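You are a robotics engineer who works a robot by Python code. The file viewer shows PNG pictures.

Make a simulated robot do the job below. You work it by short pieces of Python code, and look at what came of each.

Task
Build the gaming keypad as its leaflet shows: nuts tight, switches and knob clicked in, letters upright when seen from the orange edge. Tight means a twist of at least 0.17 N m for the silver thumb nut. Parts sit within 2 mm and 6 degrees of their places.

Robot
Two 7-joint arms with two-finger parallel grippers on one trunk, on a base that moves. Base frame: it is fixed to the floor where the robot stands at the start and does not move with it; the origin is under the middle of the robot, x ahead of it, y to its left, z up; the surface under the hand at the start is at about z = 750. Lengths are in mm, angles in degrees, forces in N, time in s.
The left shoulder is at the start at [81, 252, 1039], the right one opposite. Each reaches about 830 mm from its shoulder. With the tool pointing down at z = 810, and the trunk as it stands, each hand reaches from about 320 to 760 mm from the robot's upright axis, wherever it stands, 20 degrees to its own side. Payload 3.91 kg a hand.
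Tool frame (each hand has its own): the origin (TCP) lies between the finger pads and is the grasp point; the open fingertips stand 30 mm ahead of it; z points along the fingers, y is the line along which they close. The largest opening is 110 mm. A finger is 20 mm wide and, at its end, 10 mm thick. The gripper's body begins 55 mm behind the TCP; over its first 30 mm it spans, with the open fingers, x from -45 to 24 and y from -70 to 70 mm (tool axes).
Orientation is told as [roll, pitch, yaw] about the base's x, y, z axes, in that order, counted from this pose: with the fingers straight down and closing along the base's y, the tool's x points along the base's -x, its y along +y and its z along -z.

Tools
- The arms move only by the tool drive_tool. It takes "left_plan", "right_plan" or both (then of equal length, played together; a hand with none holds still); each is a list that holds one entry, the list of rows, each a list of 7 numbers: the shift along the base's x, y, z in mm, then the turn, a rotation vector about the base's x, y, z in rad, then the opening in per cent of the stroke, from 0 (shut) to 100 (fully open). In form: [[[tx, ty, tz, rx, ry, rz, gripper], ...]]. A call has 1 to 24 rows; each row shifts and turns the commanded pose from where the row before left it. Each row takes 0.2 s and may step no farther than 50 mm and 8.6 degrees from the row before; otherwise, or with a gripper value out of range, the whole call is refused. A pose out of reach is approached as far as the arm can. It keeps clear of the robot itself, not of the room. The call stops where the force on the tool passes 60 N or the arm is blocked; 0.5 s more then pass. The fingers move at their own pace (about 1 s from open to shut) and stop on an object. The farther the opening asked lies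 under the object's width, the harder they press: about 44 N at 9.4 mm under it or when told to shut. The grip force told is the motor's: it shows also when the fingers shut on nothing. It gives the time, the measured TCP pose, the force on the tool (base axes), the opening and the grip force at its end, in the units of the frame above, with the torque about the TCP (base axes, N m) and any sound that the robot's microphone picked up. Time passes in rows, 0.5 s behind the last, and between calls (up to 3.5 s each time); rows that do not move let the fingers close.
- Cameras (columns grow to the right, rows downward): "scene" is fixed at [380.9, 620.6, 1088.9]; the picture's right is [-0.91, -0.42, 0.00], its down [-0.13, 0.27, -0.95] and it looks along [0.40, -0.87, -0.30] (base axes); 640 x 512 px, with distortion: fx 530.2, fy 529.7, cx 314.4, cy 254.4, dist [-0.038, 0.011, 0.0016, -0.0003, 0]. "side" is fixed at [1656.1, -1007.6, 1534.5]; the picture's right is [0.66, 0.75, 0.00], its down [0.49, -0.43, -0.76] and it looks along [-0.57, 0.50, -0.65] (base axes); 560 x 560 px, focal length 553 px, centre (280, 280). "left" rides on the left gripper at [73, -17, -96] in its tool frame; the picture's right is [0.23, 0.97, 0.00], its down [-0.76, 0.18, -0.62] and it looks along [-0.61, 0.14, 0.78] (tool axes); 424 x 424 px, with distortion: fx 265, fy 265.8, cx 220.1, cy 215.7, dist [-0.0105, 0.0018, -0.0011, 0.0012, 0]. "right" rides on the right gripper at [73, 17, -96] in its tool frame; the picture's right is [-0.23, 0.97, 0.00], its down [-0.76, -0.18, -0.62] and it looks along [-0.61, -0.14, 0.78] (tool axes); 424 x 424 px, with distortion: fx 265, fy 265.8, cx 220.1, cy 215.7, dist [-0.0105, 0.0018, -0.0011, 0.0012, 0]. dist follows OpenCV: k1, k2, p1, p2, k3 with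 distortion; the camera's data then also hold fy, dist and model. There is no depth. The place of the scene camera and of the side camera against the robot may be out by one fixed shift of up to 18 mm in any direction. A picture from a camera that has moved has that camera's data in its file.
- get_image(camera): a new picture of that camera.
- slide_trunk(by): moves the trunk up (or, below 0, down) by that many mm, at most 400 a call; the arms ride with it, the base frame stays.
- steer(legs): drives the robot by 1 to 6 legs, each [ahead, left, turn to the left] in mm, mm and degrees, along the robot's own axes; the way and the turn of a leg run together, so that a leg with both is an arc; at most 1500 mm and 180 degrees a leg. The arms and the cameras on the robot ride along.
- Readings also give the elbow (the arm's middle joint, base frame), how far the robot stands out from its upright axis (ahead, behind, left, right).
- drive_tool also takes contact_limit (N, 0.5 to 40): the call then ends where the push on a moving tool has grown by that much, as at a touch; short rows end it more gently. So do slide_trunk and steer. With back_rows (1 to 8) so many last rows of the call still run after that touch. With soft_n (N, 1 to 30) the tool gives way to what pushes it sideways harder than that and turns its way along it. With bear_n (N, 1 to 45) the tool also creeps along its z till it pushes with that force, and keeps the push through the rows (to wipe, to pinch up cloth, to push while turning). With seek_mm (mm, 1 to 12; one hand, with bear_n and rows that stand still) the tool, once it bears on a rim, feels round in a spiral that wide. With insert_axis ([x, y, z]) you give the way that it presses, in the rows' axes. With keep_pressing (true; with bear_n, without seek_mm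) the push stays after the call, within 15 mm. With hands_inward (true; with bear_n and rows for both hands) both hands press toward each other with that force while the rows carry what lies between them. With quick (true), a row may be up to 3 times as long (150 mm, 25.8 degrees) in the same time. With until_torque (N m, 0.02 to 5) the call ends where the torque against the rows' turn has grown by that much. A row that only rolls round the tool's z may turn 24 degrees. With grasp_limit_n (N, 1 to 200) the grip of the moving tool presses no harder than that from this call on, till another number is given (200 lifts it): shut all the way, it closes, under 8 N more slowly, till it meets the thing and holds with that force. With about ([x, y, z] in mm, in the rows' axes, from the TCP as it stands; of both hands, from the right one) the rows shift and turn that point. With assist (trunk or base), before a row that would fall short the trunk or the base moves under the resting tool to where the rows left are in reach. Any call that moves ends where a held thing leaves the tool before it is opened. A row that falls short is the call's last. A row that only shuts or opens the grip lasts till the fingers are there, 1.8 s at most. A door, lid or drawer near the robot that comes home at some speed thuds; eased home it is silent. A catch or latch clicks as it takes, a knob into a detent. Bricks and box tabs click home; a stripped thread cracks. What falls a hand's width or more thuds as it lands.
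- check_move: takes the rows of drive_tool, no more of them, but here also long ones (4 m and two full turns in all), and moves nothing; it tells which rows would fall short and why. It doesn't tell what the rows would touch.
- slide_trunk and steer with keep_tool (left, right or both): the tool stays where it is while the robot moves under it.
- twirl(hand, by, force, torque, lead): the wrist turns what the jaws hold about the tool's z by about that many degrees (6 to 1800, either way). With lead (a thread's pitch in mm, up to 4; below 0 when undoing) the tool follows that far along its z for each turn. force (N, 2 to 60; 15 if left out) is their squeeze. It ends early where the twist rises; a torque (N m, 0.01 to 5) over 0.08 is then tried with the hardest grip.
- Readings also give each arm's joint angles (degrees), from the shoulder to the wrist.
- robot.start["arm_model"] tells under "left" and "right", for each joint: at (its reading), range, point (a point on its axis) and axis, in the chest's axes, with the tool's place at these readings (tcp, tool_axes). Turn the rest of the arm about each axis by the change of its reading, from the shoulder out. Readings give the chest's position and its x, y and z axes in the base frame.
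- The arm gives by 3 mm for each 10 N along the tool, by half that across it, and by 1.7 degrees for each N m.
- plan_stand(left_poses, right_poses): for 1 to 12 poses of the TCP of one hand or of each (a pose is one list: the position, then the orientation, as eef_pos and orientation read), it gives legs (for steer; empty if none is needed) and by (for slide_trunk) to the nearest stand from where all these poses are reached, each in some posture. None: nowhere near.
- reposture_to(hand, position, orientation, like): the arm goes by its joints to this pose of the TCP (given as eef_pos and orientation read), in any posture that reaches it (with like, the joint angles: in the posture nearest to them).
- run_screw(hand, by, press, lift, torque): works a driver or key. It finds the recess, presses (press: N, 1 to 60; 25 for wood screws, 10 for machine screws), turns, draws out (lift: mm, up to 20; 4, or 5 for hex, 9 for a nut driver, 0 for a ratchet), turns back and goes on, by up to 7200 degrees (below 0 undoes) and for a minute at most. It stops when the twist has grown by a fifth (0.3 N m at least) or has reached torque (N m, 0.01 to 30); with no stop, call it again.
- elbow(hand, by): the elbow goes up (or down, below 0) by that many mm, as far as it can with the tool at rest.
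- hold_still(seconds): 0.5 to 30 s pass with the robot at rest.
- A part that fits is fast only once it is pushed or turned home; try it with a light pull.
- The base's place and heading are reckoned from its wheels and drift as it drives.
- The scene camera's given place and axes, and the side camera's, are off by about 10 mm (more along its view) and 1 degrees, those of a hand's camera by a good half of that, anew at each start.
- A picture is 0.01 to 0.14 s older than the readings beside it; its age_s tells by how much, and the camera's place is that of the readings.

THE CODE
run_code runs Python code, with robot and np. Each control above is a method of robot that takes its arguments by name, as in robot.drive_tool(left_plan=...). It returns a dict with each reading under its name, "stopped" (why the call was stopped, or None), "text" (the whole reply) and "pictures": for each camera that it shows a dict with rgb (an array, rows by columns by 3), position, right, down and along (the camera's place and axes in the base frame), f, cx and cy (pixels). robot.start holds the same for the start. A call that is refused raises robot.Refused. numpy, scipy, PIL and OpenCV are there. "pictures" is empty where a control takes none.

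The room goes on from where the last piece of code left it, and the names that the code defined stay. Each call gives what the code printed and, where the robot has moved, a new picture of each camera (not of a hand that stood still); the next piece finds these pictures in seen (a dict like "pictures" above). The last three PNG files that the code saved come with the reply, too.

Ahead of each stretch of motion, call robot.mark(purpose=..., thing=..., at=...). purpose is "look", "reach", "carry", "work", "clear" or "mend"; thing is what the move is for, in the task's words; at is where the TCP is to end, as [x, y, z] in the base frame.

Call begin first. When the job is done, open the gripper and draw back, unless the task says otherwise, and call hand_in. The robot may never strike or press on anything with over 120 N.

Request:
begin()

```text
The code runs in /workdir/runs/start0.
time_s: 0.0
left_eef_pos: [466.2, 191.3, 1048.7]
left_orientation: [0.0, 0.0, 0.0]
left_force: [-0.3, -0.3, 0.1]
left_ft_torque: [0.02, 0.01, -0.02]
left_finger_gap: 110.1
left_grip_force: 0.0
left_joint angles: [134.3, 39.4, -67.9, 104.9, -73.2, 115.2, -109.0]
left_elbow: [348.8, 442.9, 1102.1]
right_eef_pos: [337.3, -139.5, 1058.2]
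right_orientation: [0.1, 0.0, 0.0]
right_force: [0.4, 0.4, 0.4]
right_ft_torque: [-0.03, 0.0, 0.01]
right_finger_gap: 109.8
right_grip_force: 0.0
right_joint angles: [133.3, 32.7, -56.8, 124.8, -58.9, 115.2, -78.3]
right_elbow: [368.4, -412.4, 1101.7]
trunk travel left (down, up): [-300.0, 214.0]
robot x, y, heading: [-1.2, 0.4, -0.1]
stands out: [513.0, 316.0, 516.0, 486.0]
chest position: [64.2, 0.3, 1049.0]
chest axes: [[0.8328, 0.0, -0.5536], [0.0, 1.0, 0.0], [0.5536, 0.0, 0.8328]]
at 0 s; pictures: scene, right, left, side
```

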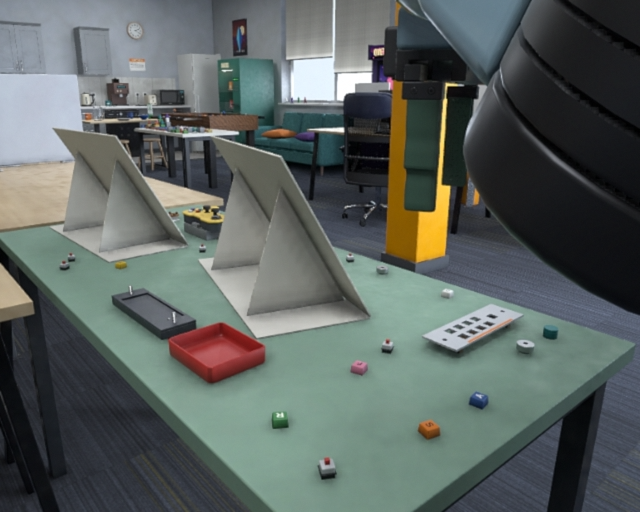

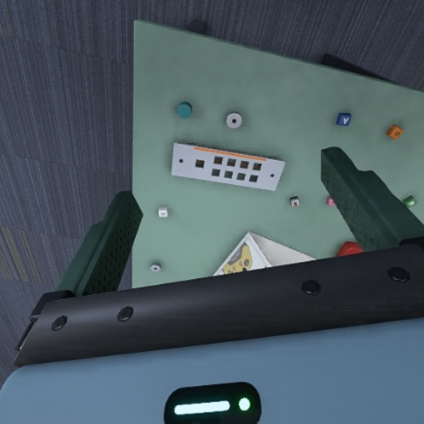

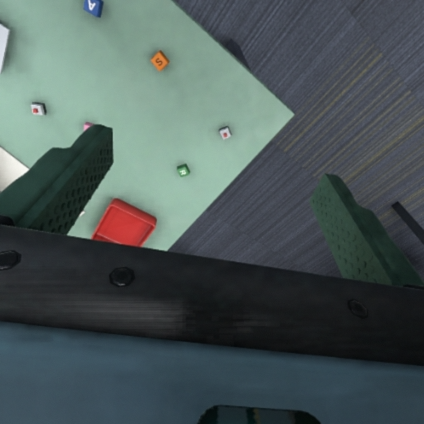

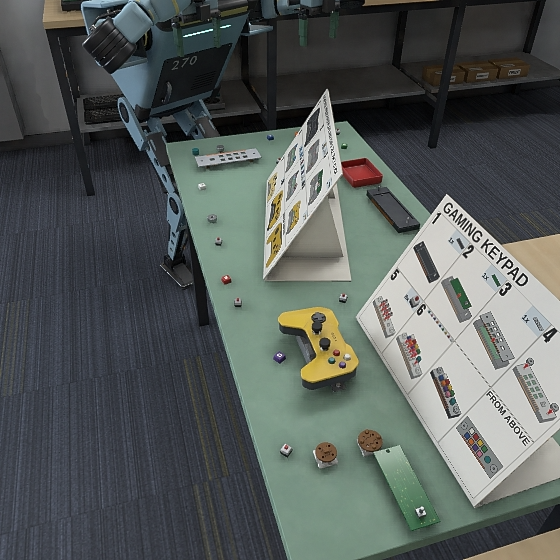

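```python
import numpy as np, cv2, os
from PIL import Image
print(os.getcwd())
S=robot.start
print(S.keys())
for k,v in S['pictures'].items():
    print(k,{a:(b if a!='rgb' else b.shape) for a,b in v.items()})
def crop(p,box,sc,name):
    im=Image.fromarray(p['rgb'] if isinstance(p,dict) else p).crop(box)
    im=im.resize((int(im.width*sc),int(im.height*sc)),Image.LANCZOS); im.save(name); return name
crop(S['pictures']['side'],(340,180,560,520),4,'a.png')
crop(S['pictures']['side'],(160,70,440,330),4,'b.png')
crop(S['pictures']['side'],(240,280,480,560),4,'c.png')
print(S['arm_model'])
```

```text
/workdir/runs/start0
dict_keys(['stopped', 'text', 'time_s', 'left_eef_pos', 'left_orientation', 'left_force', 'left_ft_torque', 'left_finger_gap', 'left_grip_force', 'left_joint angles', 'left_elbow', 'right_eef_pos', 'right_orientation', 'right_force', 'right_ft_torque', 'right_finger_gap', 'right_grip_force', 'right_joint angles', 'right_elbow', 'trunk travel left (down, up)', 'robot x, y, heading', 'stands out', 'chest position', 'chest axes', 'pictures', 'arm_model'])
scene {'position': array([ 380.9,  620.6, 1088.9]), 'right': array([-0.9069, -0.4214,  0.    ]), 'down': array([-0.1263,  0.2719, -0.954 ]), 'along': array([ 0.4021, -0.8651, -0.2998]), 'f': 530.2, 'cx': 314.4, 'cy': 254.4, 'fy': 529.7, 'dist': array([-0.038 ,  0.011 ,  0.0016, -0.0003,  0.    ]), 'model': 'radial', 'age_s': 0.026, 'rgb': (512, 640, 3)}
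right {'position': array([ 263.4, -122.5, 1153.9]), 'right': array([ 0.2279,  0.9736, -0.    ]), 'down': array([ 0.7612, -0.1782,  0.6236]), 'along': array([ 0.6071, -0.1421, -0.7818]), 'f': 265.0, 'cx': 220.1, 'cy': 215.7, 'fy': 265.8, 'dist': array([-0.0105,  0.0018, -0.0011,  0.0012,  0.    ]), 'model': 'radial', 'age_s': 0.051, 'rgb': (424, 424, 3)}
left {'position': array([ 394.1,  174.3, 1144.4]), 'right': array([-0.2248,  0.9744, -0.0011]), 'down': array([0.7633, 0.1768, 0.6213]), 'along': array([ 0.6057,  0.1389, -0.7835]), 'f': 265.0, 'cx': 220.1, 'cy': 215.7, 'fy': 265.8, 'dist': array([-0.0105,  0.0018, -0.0011,  0.0012,  0.    ]), 'model': 'radial', 'age_s': 0.026, 'rgb': (424, 424, 3)}
side {'position': array([ 1656.1, -1007.6,  1534.5]), 'right': array([0.6634, 0.7483, 0.    ]), 'down': array([ 0.4866, -0.4314, -0.7597]), 'along': array([-0.5685,  0.504 , -0.6503]), 'f': 552.9, 'cx': 280.0, 'cy': 280.0, 'age_s': 0.024, 'rgb': (560, 560, 3)}
{'left': {'at': [134.26, 39.36, -67.91, 104.91, -73.22, 115.16, -109.01], 'range': [[-66.0, 170.0], [-23.0, 147.0], [-147.0, 147.0], [2.0, 144.0], [-164.0, 164.0], [-115.0, 115.0], [-172.0, 172.0]], 'point': [[20.0, 182.0, 0.0], [20.0, 252.0, 0.0], [75.3, 315.3, 53.9], [209.1, 441.5, 200.0], [227.4, 370.3, 271.7], [229.6, 191.6, 379.9], [260.0, 191.6, 334.1]], 'axis': [[0.0, -1.0, 0.0], [-0.6979, 0.0, 0.7162], [-0.5538, -0.6341, -0.5396], [0.8174, -0.2908, -0.4972], [-0.0106, 0.8555, -0.5177], [0.7874, 0.3263, 0.5231], [-0.5534, 0.0002, 0.8329]], 'slides': [False, False, False, False, False, False, False], 'tcp': [334.7, 191.6, 221.6], 'tool_axes': [[-0.8329, -0.0005, -0.5534], [-0.0003, 1.0, -0.0005], [0.5534, -0.0002, -0.8329]]}, 'right': {'at': [133.27, 32.69, -56.76, 124.84, -58.91, 115.16, -78.29], 'range': [[-66.0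, 170.0], [-23.0, 147.0], [-147.0, 147.0], [2.0, 144.0], [-164.0, 164.0], [-115.0, 115.0], [-172.0, 172.0]], 'point': [[20.0, -182.0, 0.0], [20.0, -252.0, 0.0], [81.2, -305.9, 57.6], [222.5, -410.6, 213.2], [198.6, -324.8, 264.4], [117.5, -139.6, 317.0], [148.0, -139.6, 271.3]], 'axis': [[0.0, -1.0, 0.0], [0.6854, 0.0, -0.7282], [0.6128, -0.5401, 0.5768], [-0.7888, -0.4613, 0.4061], [-0.3885, 0.8863, 0.2522], [-0.8152, -0.203, -0.5424], [0.554, 0.0, -0.8325]], 'slides': [False, False, False, False, False, False, False], 'tcp': [222.8, -139.6, 158.9], 'tool_axes': [[-0.8325, 0.0, -0.554], [0.0, 1.0, 0.0], [0.554, 0.0, -0.8325]]}}
at 0 s; pictures: a.png, b.png, c.png
```

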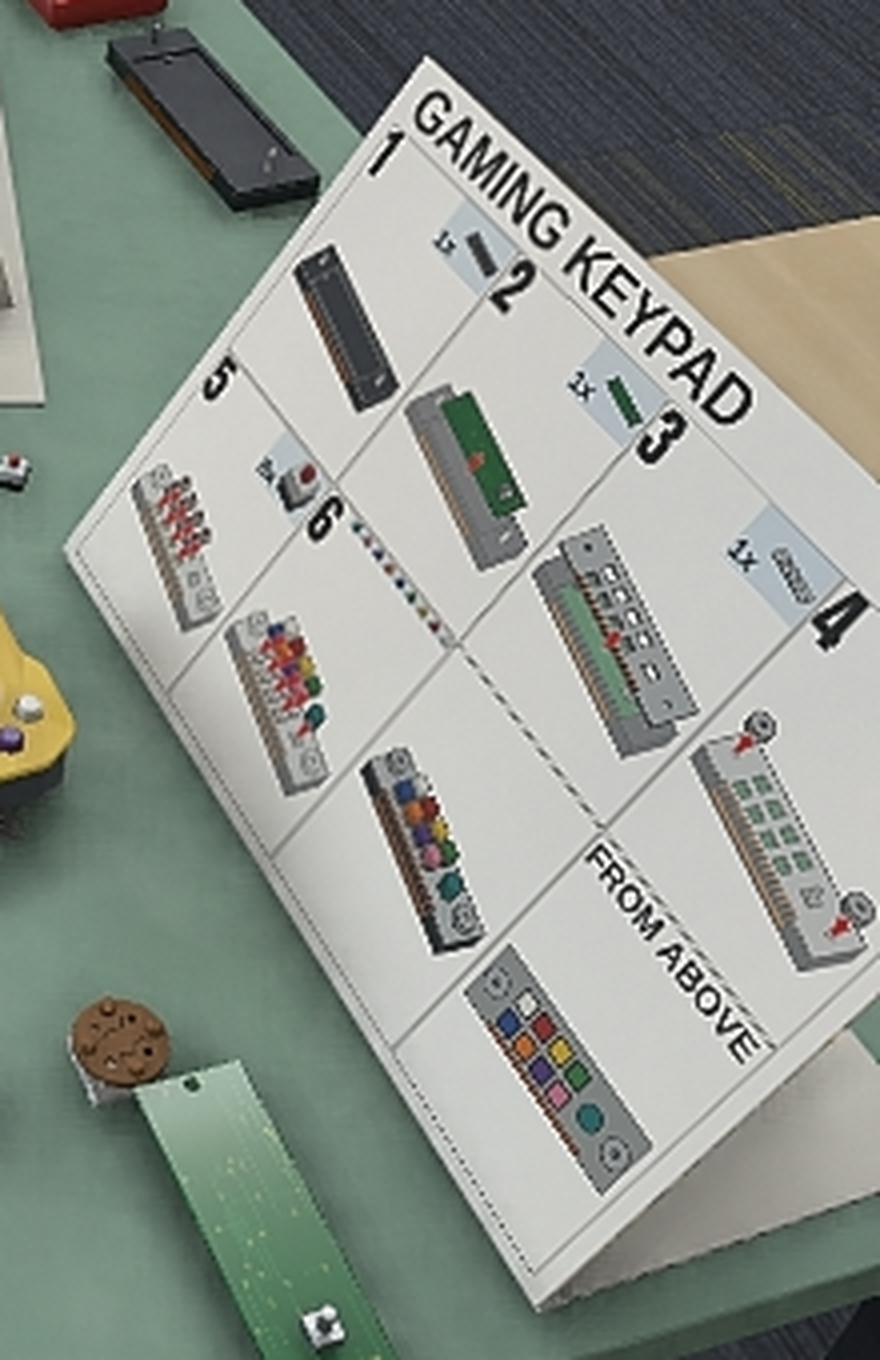

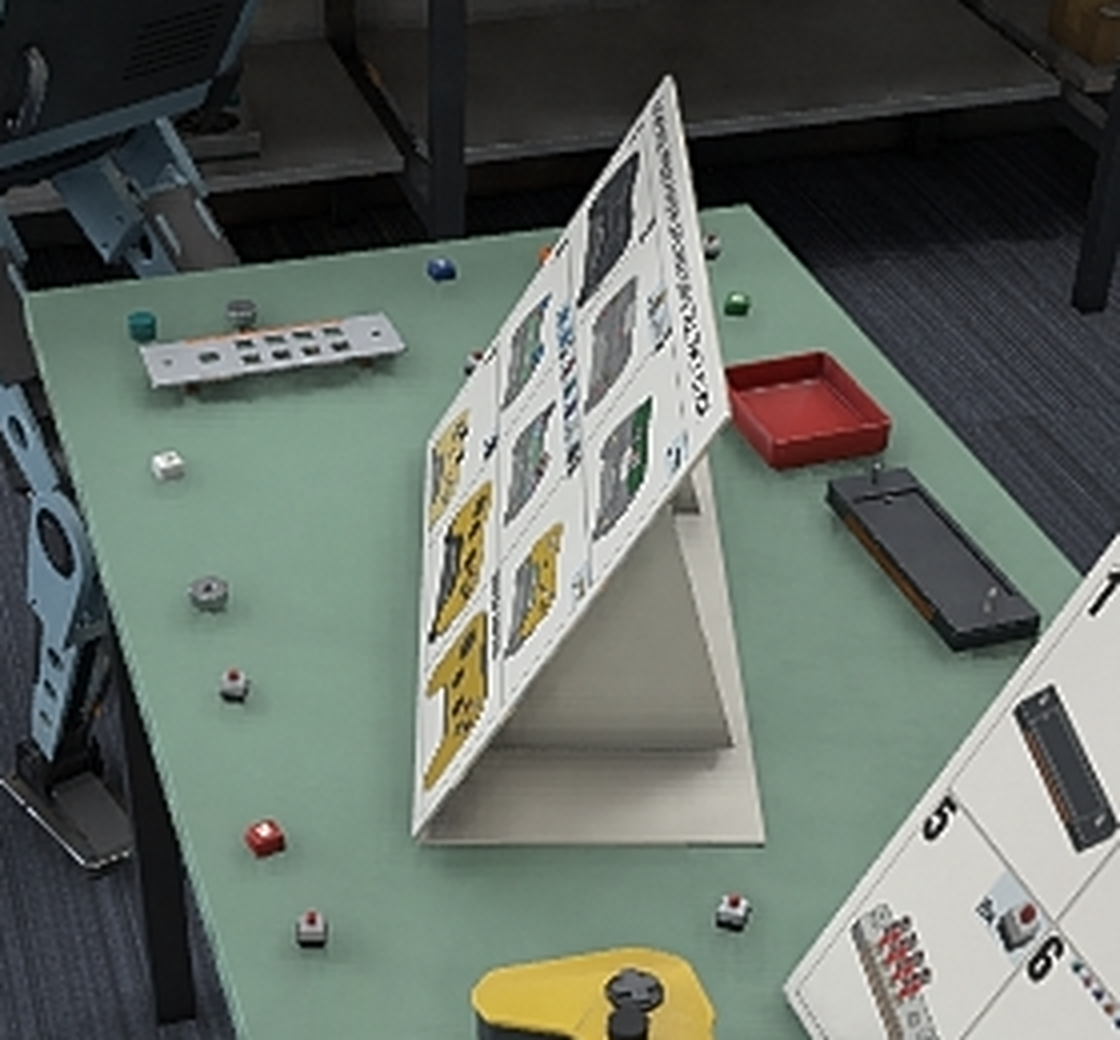

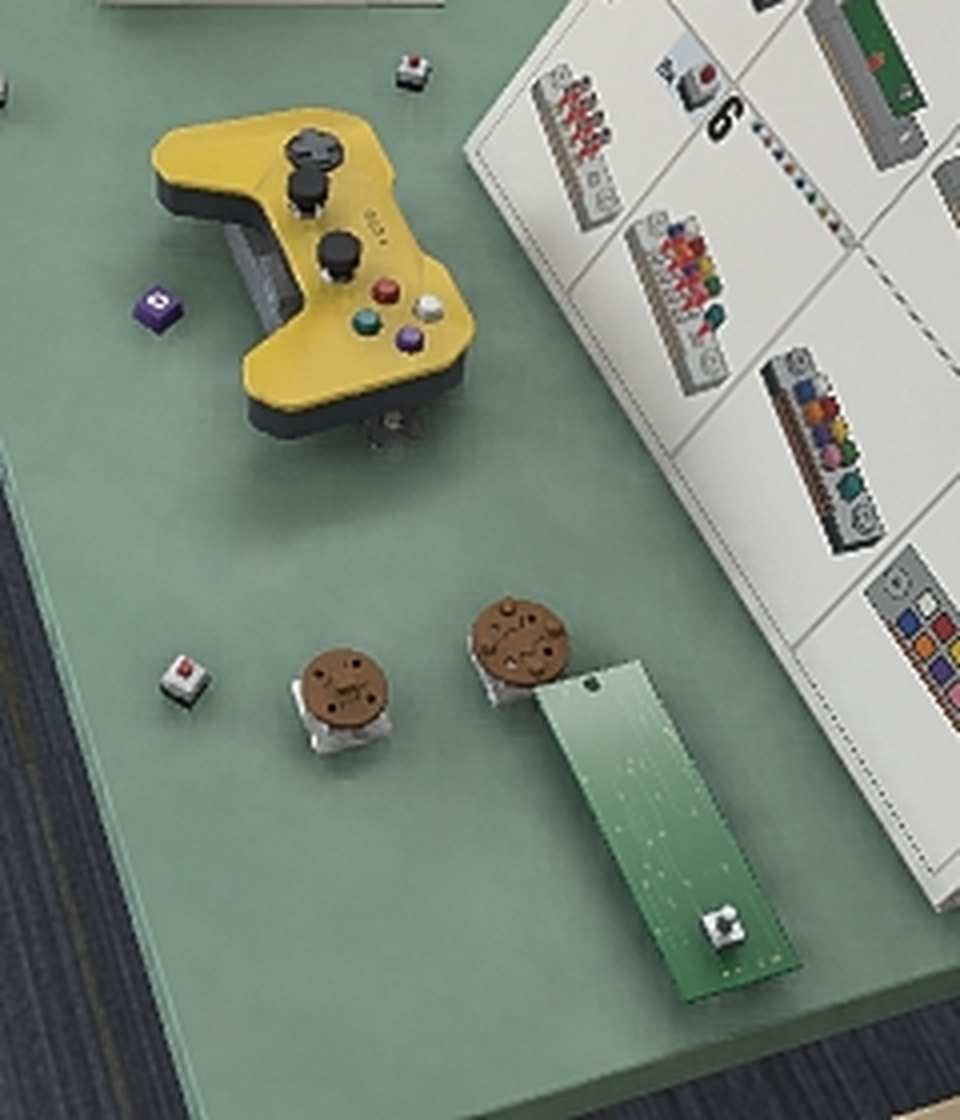

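```python
def ray(p,uv):
    uv=np.array(uv,float).reshape(-1,1,2)
    K=np.array([[p['f'],0,p['cx']],[0,p.get('fy',p['f']),p['cy']],[0,0,1]])
    d=p.get('dist',np.zeros(5))
    n=cv2.undistortPoints(uv,K,np.array(d,float)).reshape(-1,2)
    R=np.array([p['right'],p['down'],p['along']])
    r=np.c_[n,np.ones(len(n))]@R
    return r/np.linalg.norm(r,axis=1)[:,None]
def onz(p,uv,z):
    r=ray(p,uv); o=np.array(p['position'])
    t=(z-o[2])/r[:,2]
    out=o+r*t[:,None]
    return out[0] if len(out)==1 else out
def proj(p,X):
    X=np.array(X,float).reshape(-1,3)
    R=np.array([p['right'],p['down'],p['along']])
    c=(X-np.array(p['position']))@R.T
    K=np.array([[p['f'],0,p['cx']],[0,p.get('fy',p['f']),p['cy']],[0,0,1]])
    d=np.array(p.get('dist',np.zeros(5)),float)
    uv,_=cv2.projectPoints(c,np.zeros(3),np.zeros(3),K,d)
    uv=uv.reshape(-1,2)
    return uv[0] if len(uv)==1 else uv
def tri(obs):
    A=np.zeros((3,3));b=np.zeros(3)
    for p,uv in obs:
        r=ray(p,uv)[0];M=np.eye(3)-np.outer(r,r);A+=M;b+=M@np.array(p['position'])
    X=np.linalg.solve(A,b)
    return X,[np.round(proj(p,X)-np.array(uv),1) for p,uv in obs]
def ortho(p,z,x0,x1,y0,y1,res=1.0):
    # image: up = +x, left = +y
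    xs=np.arange(x1,x0,-res);ys=np.arange(y1,y0,-res)
    X,Y=np.meshgrid(xs,ys,indexing='ij')
    P=np.c_[X.ravel(),Y.ravel(),np.full(X.size,z)]
    R=np.array([p['right'],p['down'],p['along']])
    c=(P-np.array(p['position']))@R.T
    a=c[:,0]/c[:,2];b=c[:,1]/c[:,2]
    k1,k2,p1,p2,k3=p.get('dist',np.zeros(5));r2=a*a+b*b
    f=1+k1*r2+k2*r2*r2
    a2=a*f+2*p1*a*b+p2*(r2+2*a*a);b2=b*f+p1*(r2+2*b*b)+2*p2*a*b
    u=p['f']*a2+p['cx'];v=p.get('fy',p['f'])*b2+p['cy']
    u[c[:,2]<=0]=-10
    return cv2.remap(p['rgb'],u.reshape(X.shape).astype(np.float32),v.reshape(X.shape).astype(np.float32),cv2.INTER_CUBIC)
np.set_printoptions(precision=1,suppress=True,linewidth=150)
P0=S['pictures']
for k,n in (('side','a.png'),('scene','b.png')):
    im=ortho(P0[k],750,100,1500,-1100,500,1.25)
    for x in range(100,1500,100):
        r=int((1500-x)/1.25); cv2.line(im,(0,r),(20,r),(255,255,0),1); cv2.putText(im,str(x),(22,r+4),0,0.45,(255,255,0),1)
    for y in range(-1100,500,100):
        c=int((500-y)/1.25); cv2.line(im,(c,0),(c,20),(255,255,0),1); cv2.putText(im,str(y),(c-15,34),0,0.45,(255,255,0),1)
    Image.fromarray(im).save(n)
crop(P0['scene'],(0,100,640,512),2.2,'c.png')
```

```text
at 0 s; pictures: a.png, b.png, c.png
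```

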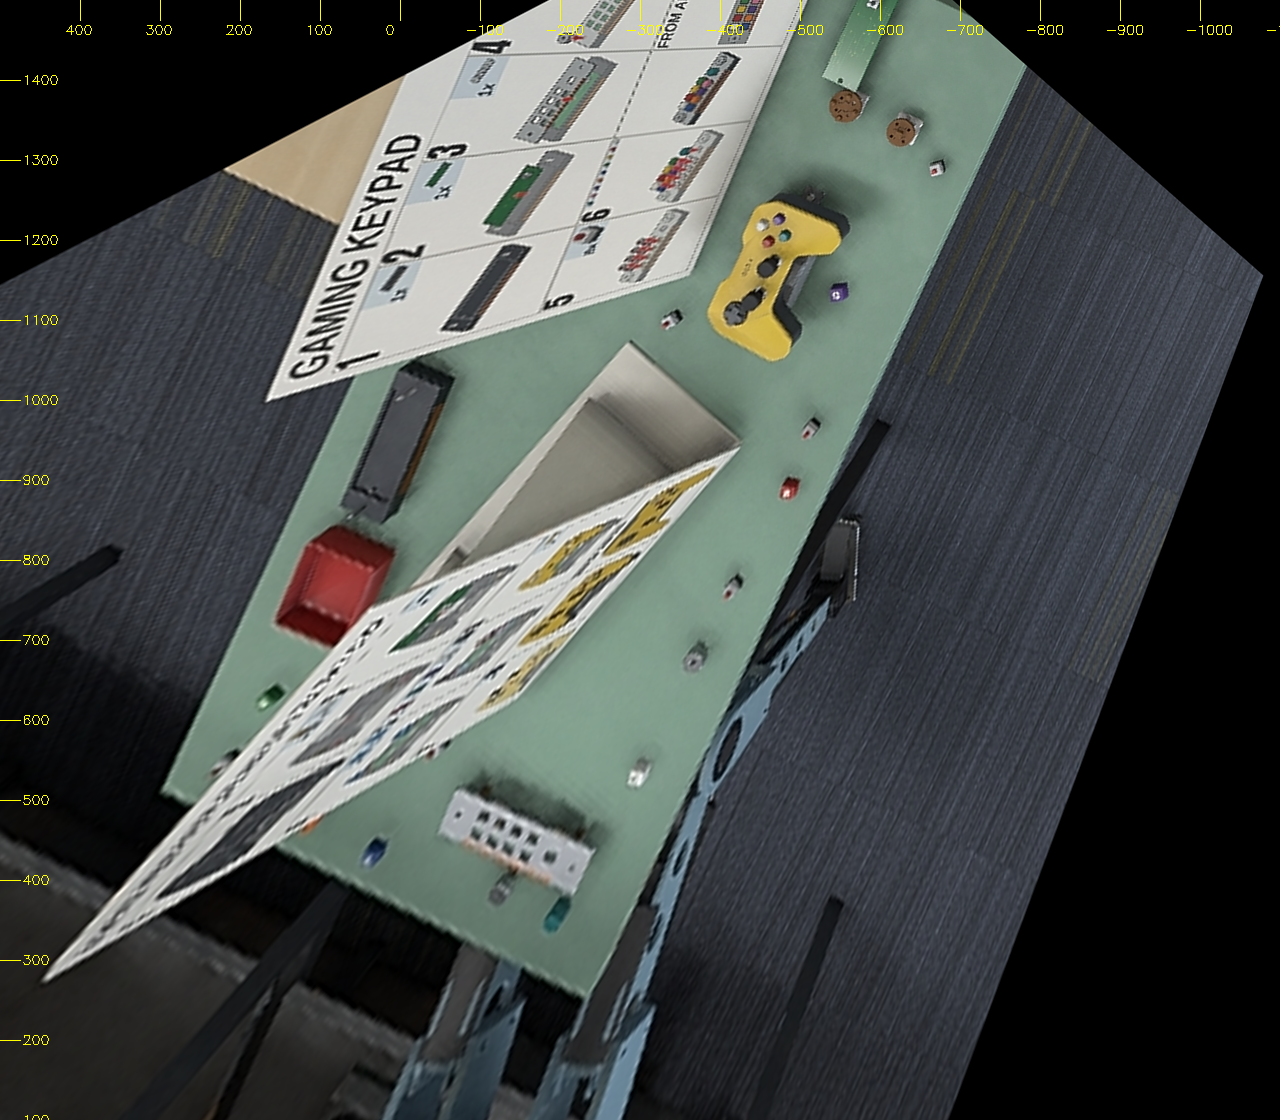

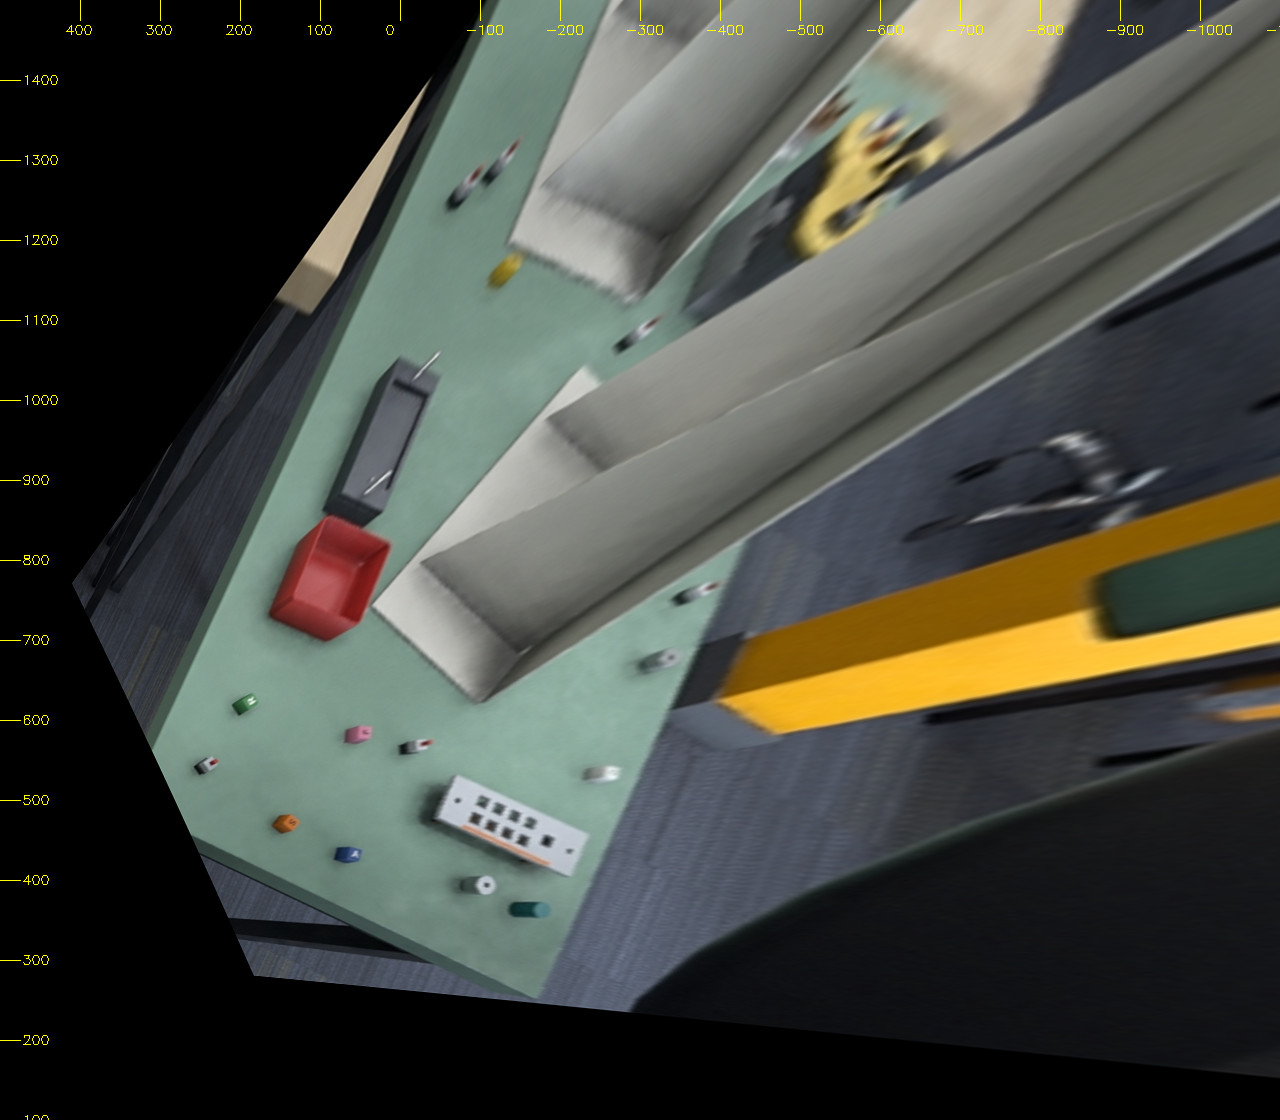

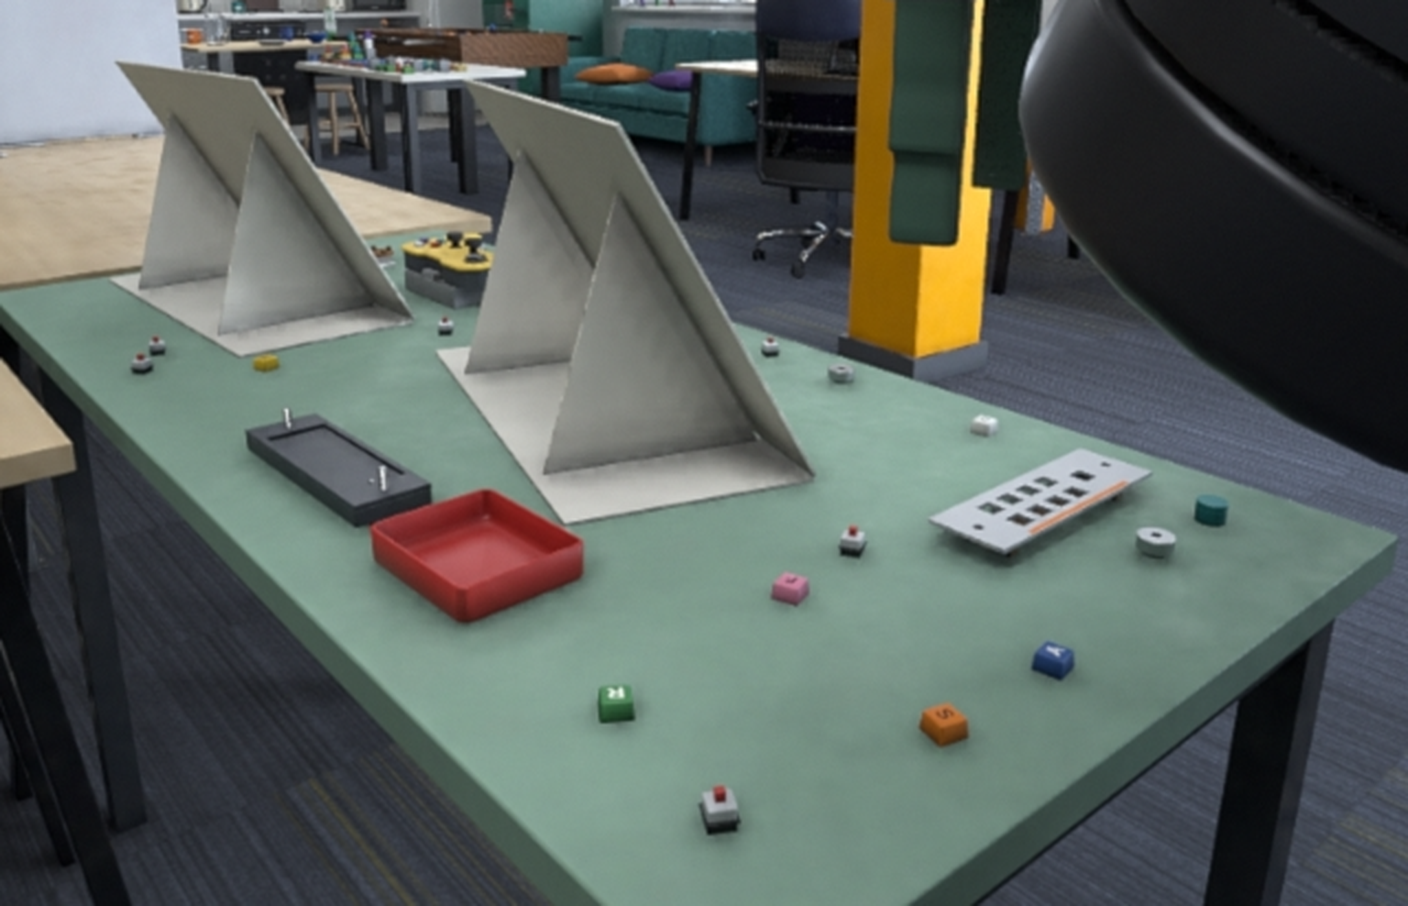

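```python
crop(P0['side'],(0,0,300,330),3.6,'a.png')
crop(P0['side'],(260,0,560,300),3.6,'b.png')
a=np.hstack([cv2.resize(P0[k]['rgb'],None,fx=2,fy=2,interpolation=cv2.INTER_CUBIC) for k in ('right','left')])
Image.fromarray(a).save('c.png')
print([m for m in dir(robot) if not m.startswith('_')])
print(S['text'])
```

```text
['Refused', 'start']
time_s: 0.0
left_eef_pos: [466.2, 191.3, 1048.7]
left_orientation: [0.0, 0.0, 0.0]
left_force: [-0.3, -0.3, 0.1]
left_ft_torque: [0.02, 0.01, -0.02]
left_finger_gap: 110.1
left_grip_force: 0.0
left_joint angles: [134.3, 39.4, -67.9, 104.9, -73.2, 115.2, -109.0]
left_elbow: [348.8, 442.9, 1102.1]
right_eef_pos: [337.3, -139.5, 1058.2]
right_orientation: [0.1, 0.0, 0.0]
right_force: [0.4, 0.4, 0.4]
right_ft_torque: [-0.03, 0.0, 0.01]
right_finger_gap: 109.8
right_grip_force: 0.0
right_joint angles: [133.3, 32.7, -56.8, 124.8, -58.9, 115.2, -78.3]
right_elbow: [368.4, -412.4, 1101.7]
trunk travel left (down, up): [-300.0, 214.0]
robot x, y, heading: [-1.2, 0.4, -0.1]
stands out: [513.0, 316.0, 516.0, 486.0]
chest position: [64.2, 0.3, 1049.0]
chest axes: [[0.8328, 0.0, -0.5536], [0.0, 1.0, 0.0], [0.5536, 0.0, 0.8328]]
at 0 s; pictures: a.png, b.png, c.png
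```

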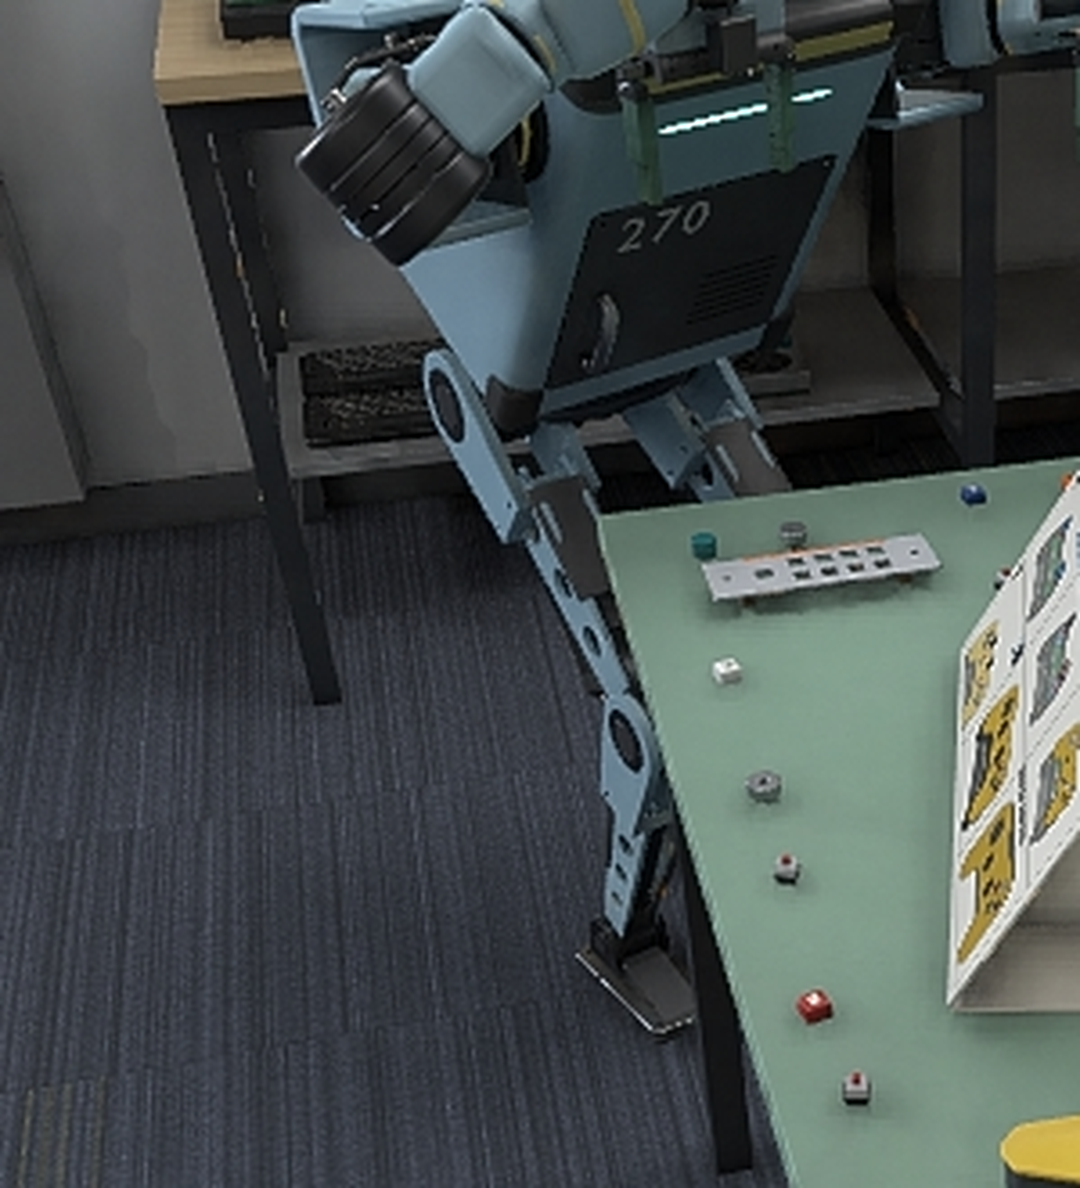

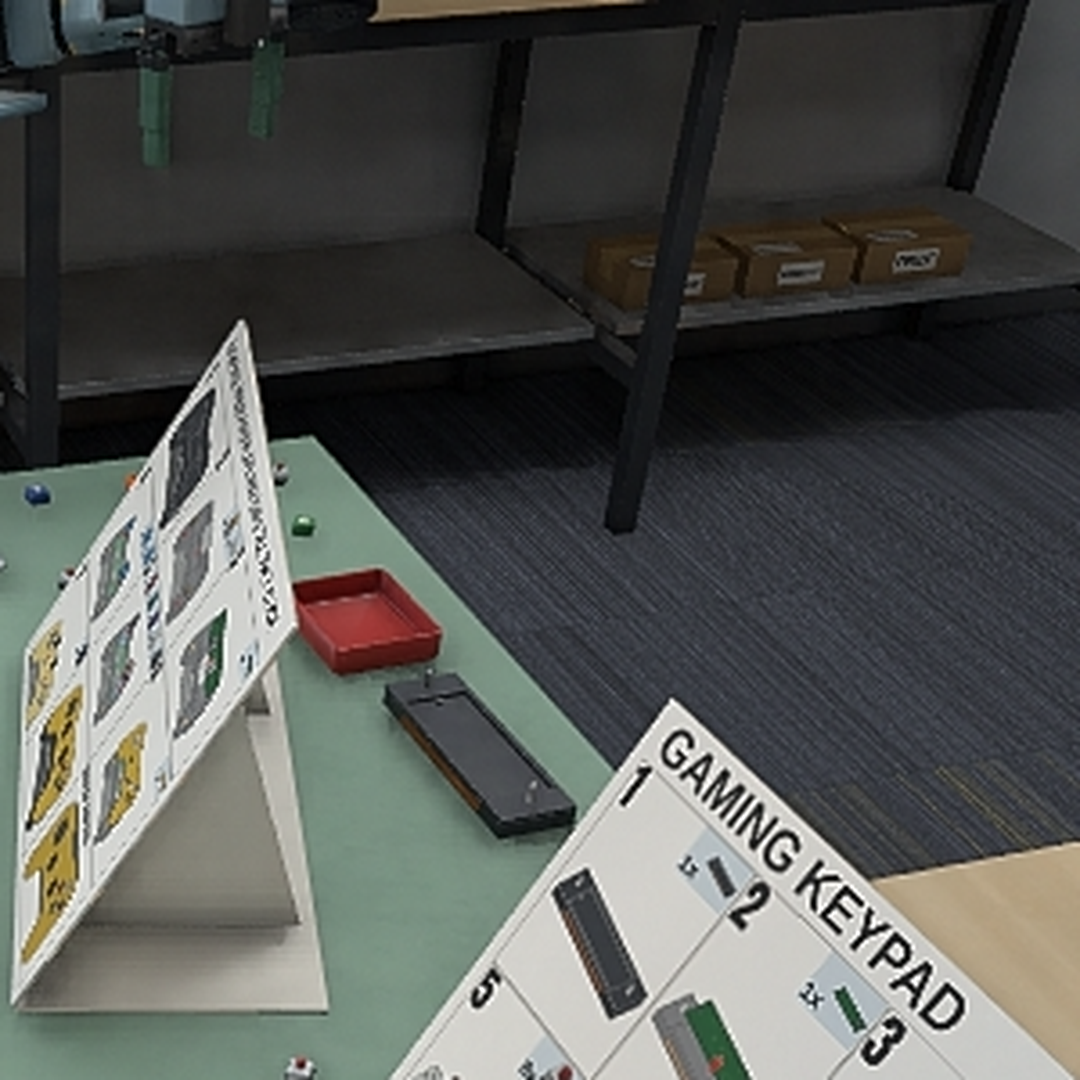

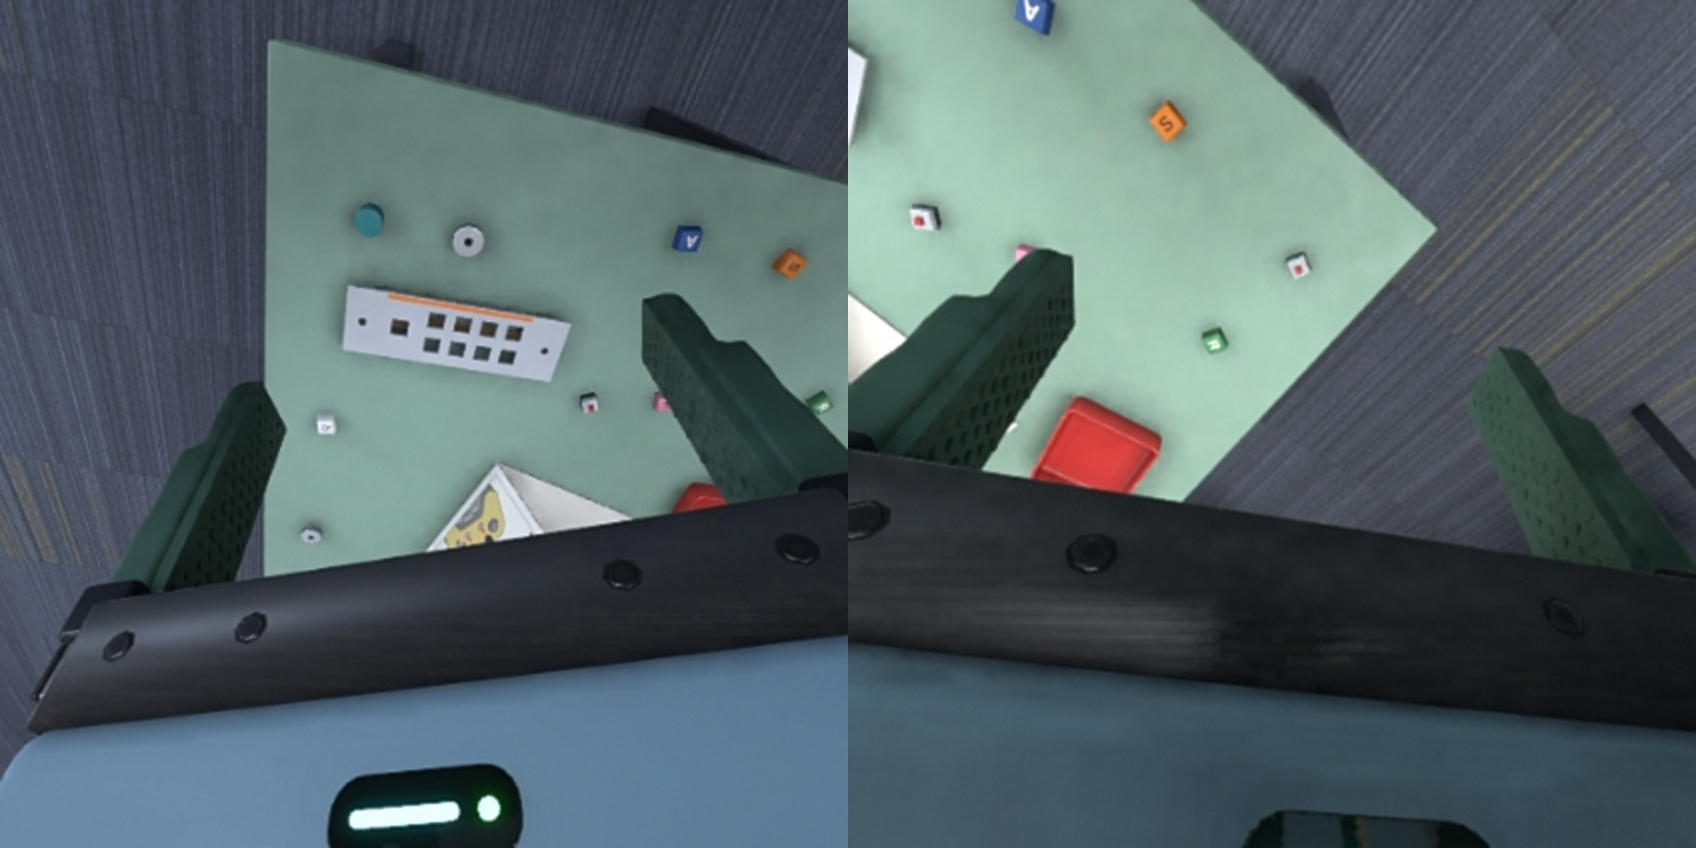

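```python
from scipy.optimize import least_squares
from scipy.spatial.transform import Rotation as Rot
def sc(x,y): return (x/2.2-0.27,100+y/2.2-0.27)
def sb(x,y): return (160+x/4-0.375,70+y/4-0.375)
def rr(x,y): return (x/2-.25,y/2-.25)
def ll(x,y): return ((x-848)/2-.25,y/2-.25)
obs={
'cornR':{'scene':sc(1396,538),'side':sb(24,292),'right':rr(269,41)},
'cornL':{'side':sb(748,205),'left':ll(1437,229)},
'knob':{'scene':sc(1211,502),'side':sb(142,319),'right':rr(369,220)},
'nut1':{'scene':sc(1155,535),'side':sb(240,307),'right':rr(468,242)},
'nut2':{'scene':sc(841,369),'side':sb(209,588),'right':rr(311,537)},
'white':{'scene':sc(985,420),'side':sb(168,459),'right':rr(326,427)},
'blue':{'scene':sc(1054,651),'side':sb(441,264),'right':rr(691,241),'left':ll(1030,11)},
'orange':{'scene':sc(945,714),'right':rr(794,267),'left':ll(1165,124)},
'green':{'scene':sc(616,693),'side':sb(736,299),'right':rr(824,406),'left':ll(1213,344)},
's1':{'scene':sc(720,789),'side':sb(711,235),'left':ll(1296,271)},
's2':{'scene':sc(853,527),'right':rr(592,407),'left':ll(918,222)},
's3':{'scene':sc(770,338),'side':sb(234,673)},
's5':{'scene':sc(445,317),'side':sb(734,900)},
'pl1':{'scene':sc(1152,472),'side':sb(139,346),'right':rr(348,286)},
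'pl2':{'scene':sc(1087,450),'side':sb(155,386),'right':rr(343,349)},
'pl3':{'scene':sc(929,519),'side':sb(406,347),'right':rr(550,381)},
'pl4':{'scene':sc(1001,552),'side':sb(388,314),'right':rr(571,324)},
'l1nf':{'scene':sc(815,476),'side':sb(427,440),'right':rr(499,464)},
'l1fb':{'scene':sc(437,350),'side':sb(764,843)},
'l1tn':{'scene':sc(618,123),'side':sb(668,75)},
'l1tf':{'scene':sc(467,81),'side':sb(728,415)},
'l2tn':{'scene':sc(256,78),'side':(340+427/4-.375,180+56/4-.375)},
'l2nf':{'scene':sc(413,321),'side':(340+63/4-.375,180+548/4-.375)},
'stud1':{'scene':sc(382,467),'side':sb(877,463)},
'stud2':{'scene':sc(287,409),'side':sb(994,590)},
}
names=list(obs);cams=['scene','side','right','left']
def adj(p,d):
    q=dict(p);R=Rot.from_rotvec(np.radians(d[3:])).as_matrix()
    q['position']=np.array(p['position'])+d[:3]
    for k in('right','down','along'):q[k]=R@np.array(p[k])
    return q
X0=np.array([tri([(P0[c],uv) for c,uv in obs[n].items()])[0] for n in names])
def res(x):
    r=[];C={}
    for i,c in enumerate(cams):
        d=x[6*i:6*i+6];C[c]=adj(P0[c],d);s=(12,1.) if i<2 else (4,.5)
        r+=list(d[:3]/s[0])+list(d[3:]/s[1])
    X=x[25:].reshape(-1,3)
    for n,p in zip(names,X):
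        for c,uv in obs[n].items(): r+=list((proj(C[c],p)-uv)/0.5)
        if n in('cornR','cornL','l1nf','l1fb','l2nf'): r.append((p[2]-x[24])/2)
    r.append((x[24]-750)/3)
    return np.array(r)
sol=least_squares(res,np.r_[np.zeros(24),750,X0.ravel()],loss='soft_l1')
print(sol.cost,sol.x[:24].reshape(4,6).round(2),sol.x[24])
CAL={c:sol.x[6*i:6*i+6] for i,c in enumerate(cams)}
C0={c:adj(P0[c],CAL[c]) for c in cams}
M=dict(zip(names,sol.x[25:].reshape(-1,3)))
for n in names: print(n,M[n],[np.round(proj(C0[c],M[n])-uv,1) for c,uv in obs[n].items()])
ZT=sol.x[24]
print('edge',onz(C0['side'],[(207,300),(289,559),(425,544),(560,503)],ZT))
print('bench legs',onz(C0['side'],[(91,195),(260+621/3.6,530/3.6),(730/3.6,1170/3.6),(655/3.6,1035/3.6),(578/3.6,955/3.6)],0))
print('wood',onz(C0['side'],[(260+875/3.6,880/3.6),(559,842/3.6)],ZT),onz(C0['scene'],[sc(72,443),sc(0,360),sc(0,458)],ZT), onz(C0['scene'],[sc(130,828)],0))
```

```text
22.477934671001435 [[  2.2 -17.8   1.9  -0.8   0.3   0.1]
 [ -4.    1.1  -8.1   0.4  -0.    0.1]
 [ -4.5  -0.6   5.9   0.3  -0.    0.1]
 [  5.2   1.7  -0.8   0.2  -0.4   0.2]] 748.8256567379873
cornR [ 249.6 -229.2  748.3] [array([ 0. , -0.2]), array([0.1, 0.3]), array([ 0. , -0.1])]
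cornL [499.4 311.4 747.1] [array([-0.1, -0.3]), array([-0. ,  0.1])]
knob [ 365.5 -199.2  762.4] [array([0.4, 0.5]), array([-0. , -0.3]), array([-0. ,  0.9])]
nut1 [ 396.9 -131.9  761.5] [array([0.1, 0.1]), array([ 0.2, -0.2]), array([-0.1,  0.1])]
nut2 [ 684.9 -371.6  759.9] [array([ 0. , -0.1]), array([-0.1,  0.1]), array([ 0.2, -0. ])]
white [ 539.3 -298.9  759.1] [array([-0. ,  0.1]), array([ 0. , -0.1]), array([-0.1,  0.1])]
blue [435.   32.2 758.8] [array([0.1, 0. ]), array([-0.1, -0.3]), array([-0.1, -0.2]), array([0. , 0.2])]
orange [474.4 112.5 758.5] [array([-0.2, -0.1]), array([ 0.1, -0.2]), array([-0.1, -0.1])]
green [625.3 164.9 757.6] [array([0.1, 0.1]), array([ 0.2, -0.2]), array([-0.1,  0.2]), array([-0., -0.])]
s1 [546.8 216.5 764.2] [array([-0.1, -0.1]), array([-0.2,  0.3]), array([ 0.2, -0.1])]
s2 [572.  -49.9 765.3] [array([0.1, 0.3]), array([0.1, 1.2]), array([-0.1, -0.1])]
s3 [ 772.6 -416.8  765.1] [array([-0.1,  0. ]), array([-0.1, -0.1])]
s5 [1101.7 -339.7  763.5] [array([ 0., -0.]), array([0., 0.])]
pl1 [ 406.9 -229.4  766. ] [array([-0.1, -0.1]), array([0.2, 0.1]), array([-0.1, -0.2])]
pl2 [ 458.  -252.1  765.1] [array([-2.4, -0. ]), array([-0. , -0.6]), array([-0.2, -0.8])]
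pl3 [532.  -84.5 765. ] [array([-0. , -0.1]), array([-0.2,  0.1]), array([ 0.1, -0.1])]
pl4 [481.4 -61.6 763.3] [array([-0.1, -0.1]), array([-0.7,  0.3]), array([ 0.3, -0. ])]
l1nf [ 630.  -145.   752.7] [array([ 0.2, -0.1]), array([0.7, 0.6]), array([-0. , -0.1])]
l1fb [1069.2 -280.9  748.7] [array([-0.2, -0. ]), array([-0.2, -0. ])]
l1tn [ 731.9  -37.1 1011.1] [array([ 0.1, -0.1]), array([0.2, 0.1])]
l1tf [1038.5 -306.3 1007.4] [array([-0.3,  0. ]), array([-0.3, -0.1])]
l2tn [1213.4 -220.3 1009.5] [array([-0.1, -0. ]), array([-0.1,  0. ])]
l2nf [1154.  -355.7  748.5] [array([ 0.8, -0.1]), array([0.6, 0. ])]
stud1 [878.   30.8 779.3] [array([0.2, 0. ]), array([0.4, 0. ])]
stud2 [1020.2  -29.   777.9] [array([-0.2, -0. ]), array([-0.3,  0. ])]
edge [[ 916.  -553.1  748.8]
 [1416.6 -776.   748.8]
 [1526.7 -620.   748.8]
 [1621.6 -421.1  748.8]]
bench legs [[-848.3  -95.9    0. ]
 [ -12.6 1692.4    0. ]
 [ 314.1 -213.5    0. ]
 [  74.7 -150.1    0. ]
 [-111.7 -137.5    0. ]]
wood [[1216.5   87.7  748.8]
 [1282.4  228.8  748.8]] [[1173.4   46.   748.8]
 [1420.2  -66.7  748.8]
 [1195.4   91.1  748.8]] [1613.7 -259.4    0. ]
at 0 s; pictures: none, as the robot has not moved
```

```python
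TH=np.radians(-25.0);EU=np.array([np.cos(TH),np.sin(TH),0]);EV=np.array([-np.sin(TH),np.cos(TH),0]);O=np.array([249.6,-229.2,0])
def T(p): p=np.array(p,float); return np.stack([(p-O)@EU,(p-O)@EV,p[...,2]],-1)
def B(u,v,z): return O+u*EU+v*EV+np.array([0,0,z])
def s3_(x,y): return (240+x/4-.375,280+y/4-.375)
M['red']=onz(C0['side'],sb(266,831),759); M['s4']=onz(C0['side'],sb(311,914),765)
M['purple']=onz(C0['side'],s3_(158,301),759); M['s6']=onz(C0['side'],s3_(186,665),765)
M['pink']=onz(C0['scene'],sc(791,579),759); M['yellow']=onz(C0['scene'],sc(266,358),759)
M['s7']=onz(C0['scene'],sc(141,353),765); M['s8']=onz(C0['scene'],sc(156,338),765)
for i,q in enumerate([(533,686),(640,659),(802,967),(686,1002)]): M['pcb%d'%i]=onz(C0['side'],s3_(*q),762)
M['l2nb']=onz(C0['scene'],sc(240,354),749);M['l2fb']=onz(C0['scene'],sc(110,279),749);M['l1nb']=onz(C0['scene'],sc(566,522),749)
M['l1ff']=onz(C0['side'],sb(414,838),749)
M['l2ff']=onz(C0['side'],(340+538/4,180+1310/4),749)
for i,q in enumerate([(247,430),(318,414),(431,486),(356,508)]): M['base%d'%i]=onz(C0['scene'],sc(*q),764)
for i,q in enumerate([(372,524),(486,490),(583,543),(462,590)]): M['tray%d'%i]=onz(C0['scene'],sc(*q),774)
for i,q in enumerate([(160,145),(340,108),(472,320),(285,408)]): M['ctl%d'%i]=onz(C0['side'],s3_(*q),805)
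M['cookie1']=onz(C0['side'],s3_(344,688),770);M['cookie2']=onz(C0['side'],s3_(521,642),770)
for n in M: print(n,T(M[n]))
print('robot',T([0,0,0]),'wood',T([1216.5,87.7,0]),T([1173,46,0]),T([1420,-67,0]),'far',T([1526.7,-620,0]))
import matplotlib; print(matplotlib.__version__)
```

```text
cornR [  0.   -0.  748.3]
cornL [ -2.1 595.5 747.1]
knob [ 92.4  76.1 762.4]
nut1 [ 92.4 150.4 761.5]
nut2 [454.7  54.9 759.9]
white [292.   59.3 759.1]
blue [ 57.6 315.2 758.8]
orange [ 59.3 404.6 758.5]
green [174.  515.9 757.6]
s1 [ 81.  529.5 764.2]
s2 [216.4 298.8 765.3]
s3 [553.3  51.  765.1]
s5 [818.9 260.  763.5]
pl1 [142.6  66.3 766. ]
pl2 [198.6  67.3 765.1]
pl3 [194.8 250.5 765. ]
pl4 [139.3 249.9 763.3]
l1nf [309.2 237.  752.7]
l1fb [764.6 299.5 748.7]
l1tn [ 355.9  377.9 1011.1]
l1tf [ 747.5  263.5 1007.4]
l2tn [ 869.8  415.4 1009.5]
l2nf [873.1 267.6 748.5]
stud1 [459.6 501.2 779.3]
stud2 [613.8 507.1 777.9]
red [692.1  39.9 759. ]
s4 [770.4  46.8 765. ]
purple [937.7  86.8 759. ]
s6 [1129.1   42.   765. ]
pink [201.4 368.4 759. ]
yellow [809.8 451.5 759. ]
s7 [877.3 543.1 765. ]
s8 [918.8 517.9 765. ]
pcb0 [1174.3  170.4  762. ]
pcb1 [1175.   216.1  762. ]
pcb2 [1304.8  216.1  762. ]
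pcb3 [1304.6  171.   762. ]
l2nb [869.2 455.7 749. ]
l2fb [1268.6  473.1  749. ]
l1nb [364.9 417.  749. ]
l1ff [708.4 118.  749. ]
l2ff [1295.3  280.5  749. ]
base0 [624.6 535.4 764. ]
base1 [624.5 478.6 764. ]
base2 [442.6 474.8 764. ]
base3 [441.3 529.9 764. ]
tray0 [393.  540.6 774. ]
tray1 [393.9 459.9 774. ]
tray2 [291.3 453.9 774. ]
tray3 [286.  538.1 774. ]
ctl0 [884.2 103.3 805. ]
ctl1 [883.7 193.1 805. ]
ctl2 [1025.6  202.   805. ]
ctl3 [1048.8  108.8  805. ]
cookie1 [1159.    96.8  770. ]
cookie2 [1159.2  170.9  770. ]
robot [-323.1  102.2    0. ] wood [742.4 695.8   0. ] [720.6 639.7   0. ] [992.2 641.6   0. ] far [1322.6  185.5    0. ]
Traceback (most recent call last):
  File "code5", line 19, in <module>
    import matplotlib; print(matplotlib.__version__)
    ^^^^^^^^^^^^^^^^^
ModuleNotFoundError: No module named 'matplotlib'
at 0 s; pictures: none, as the robot has not moved
```

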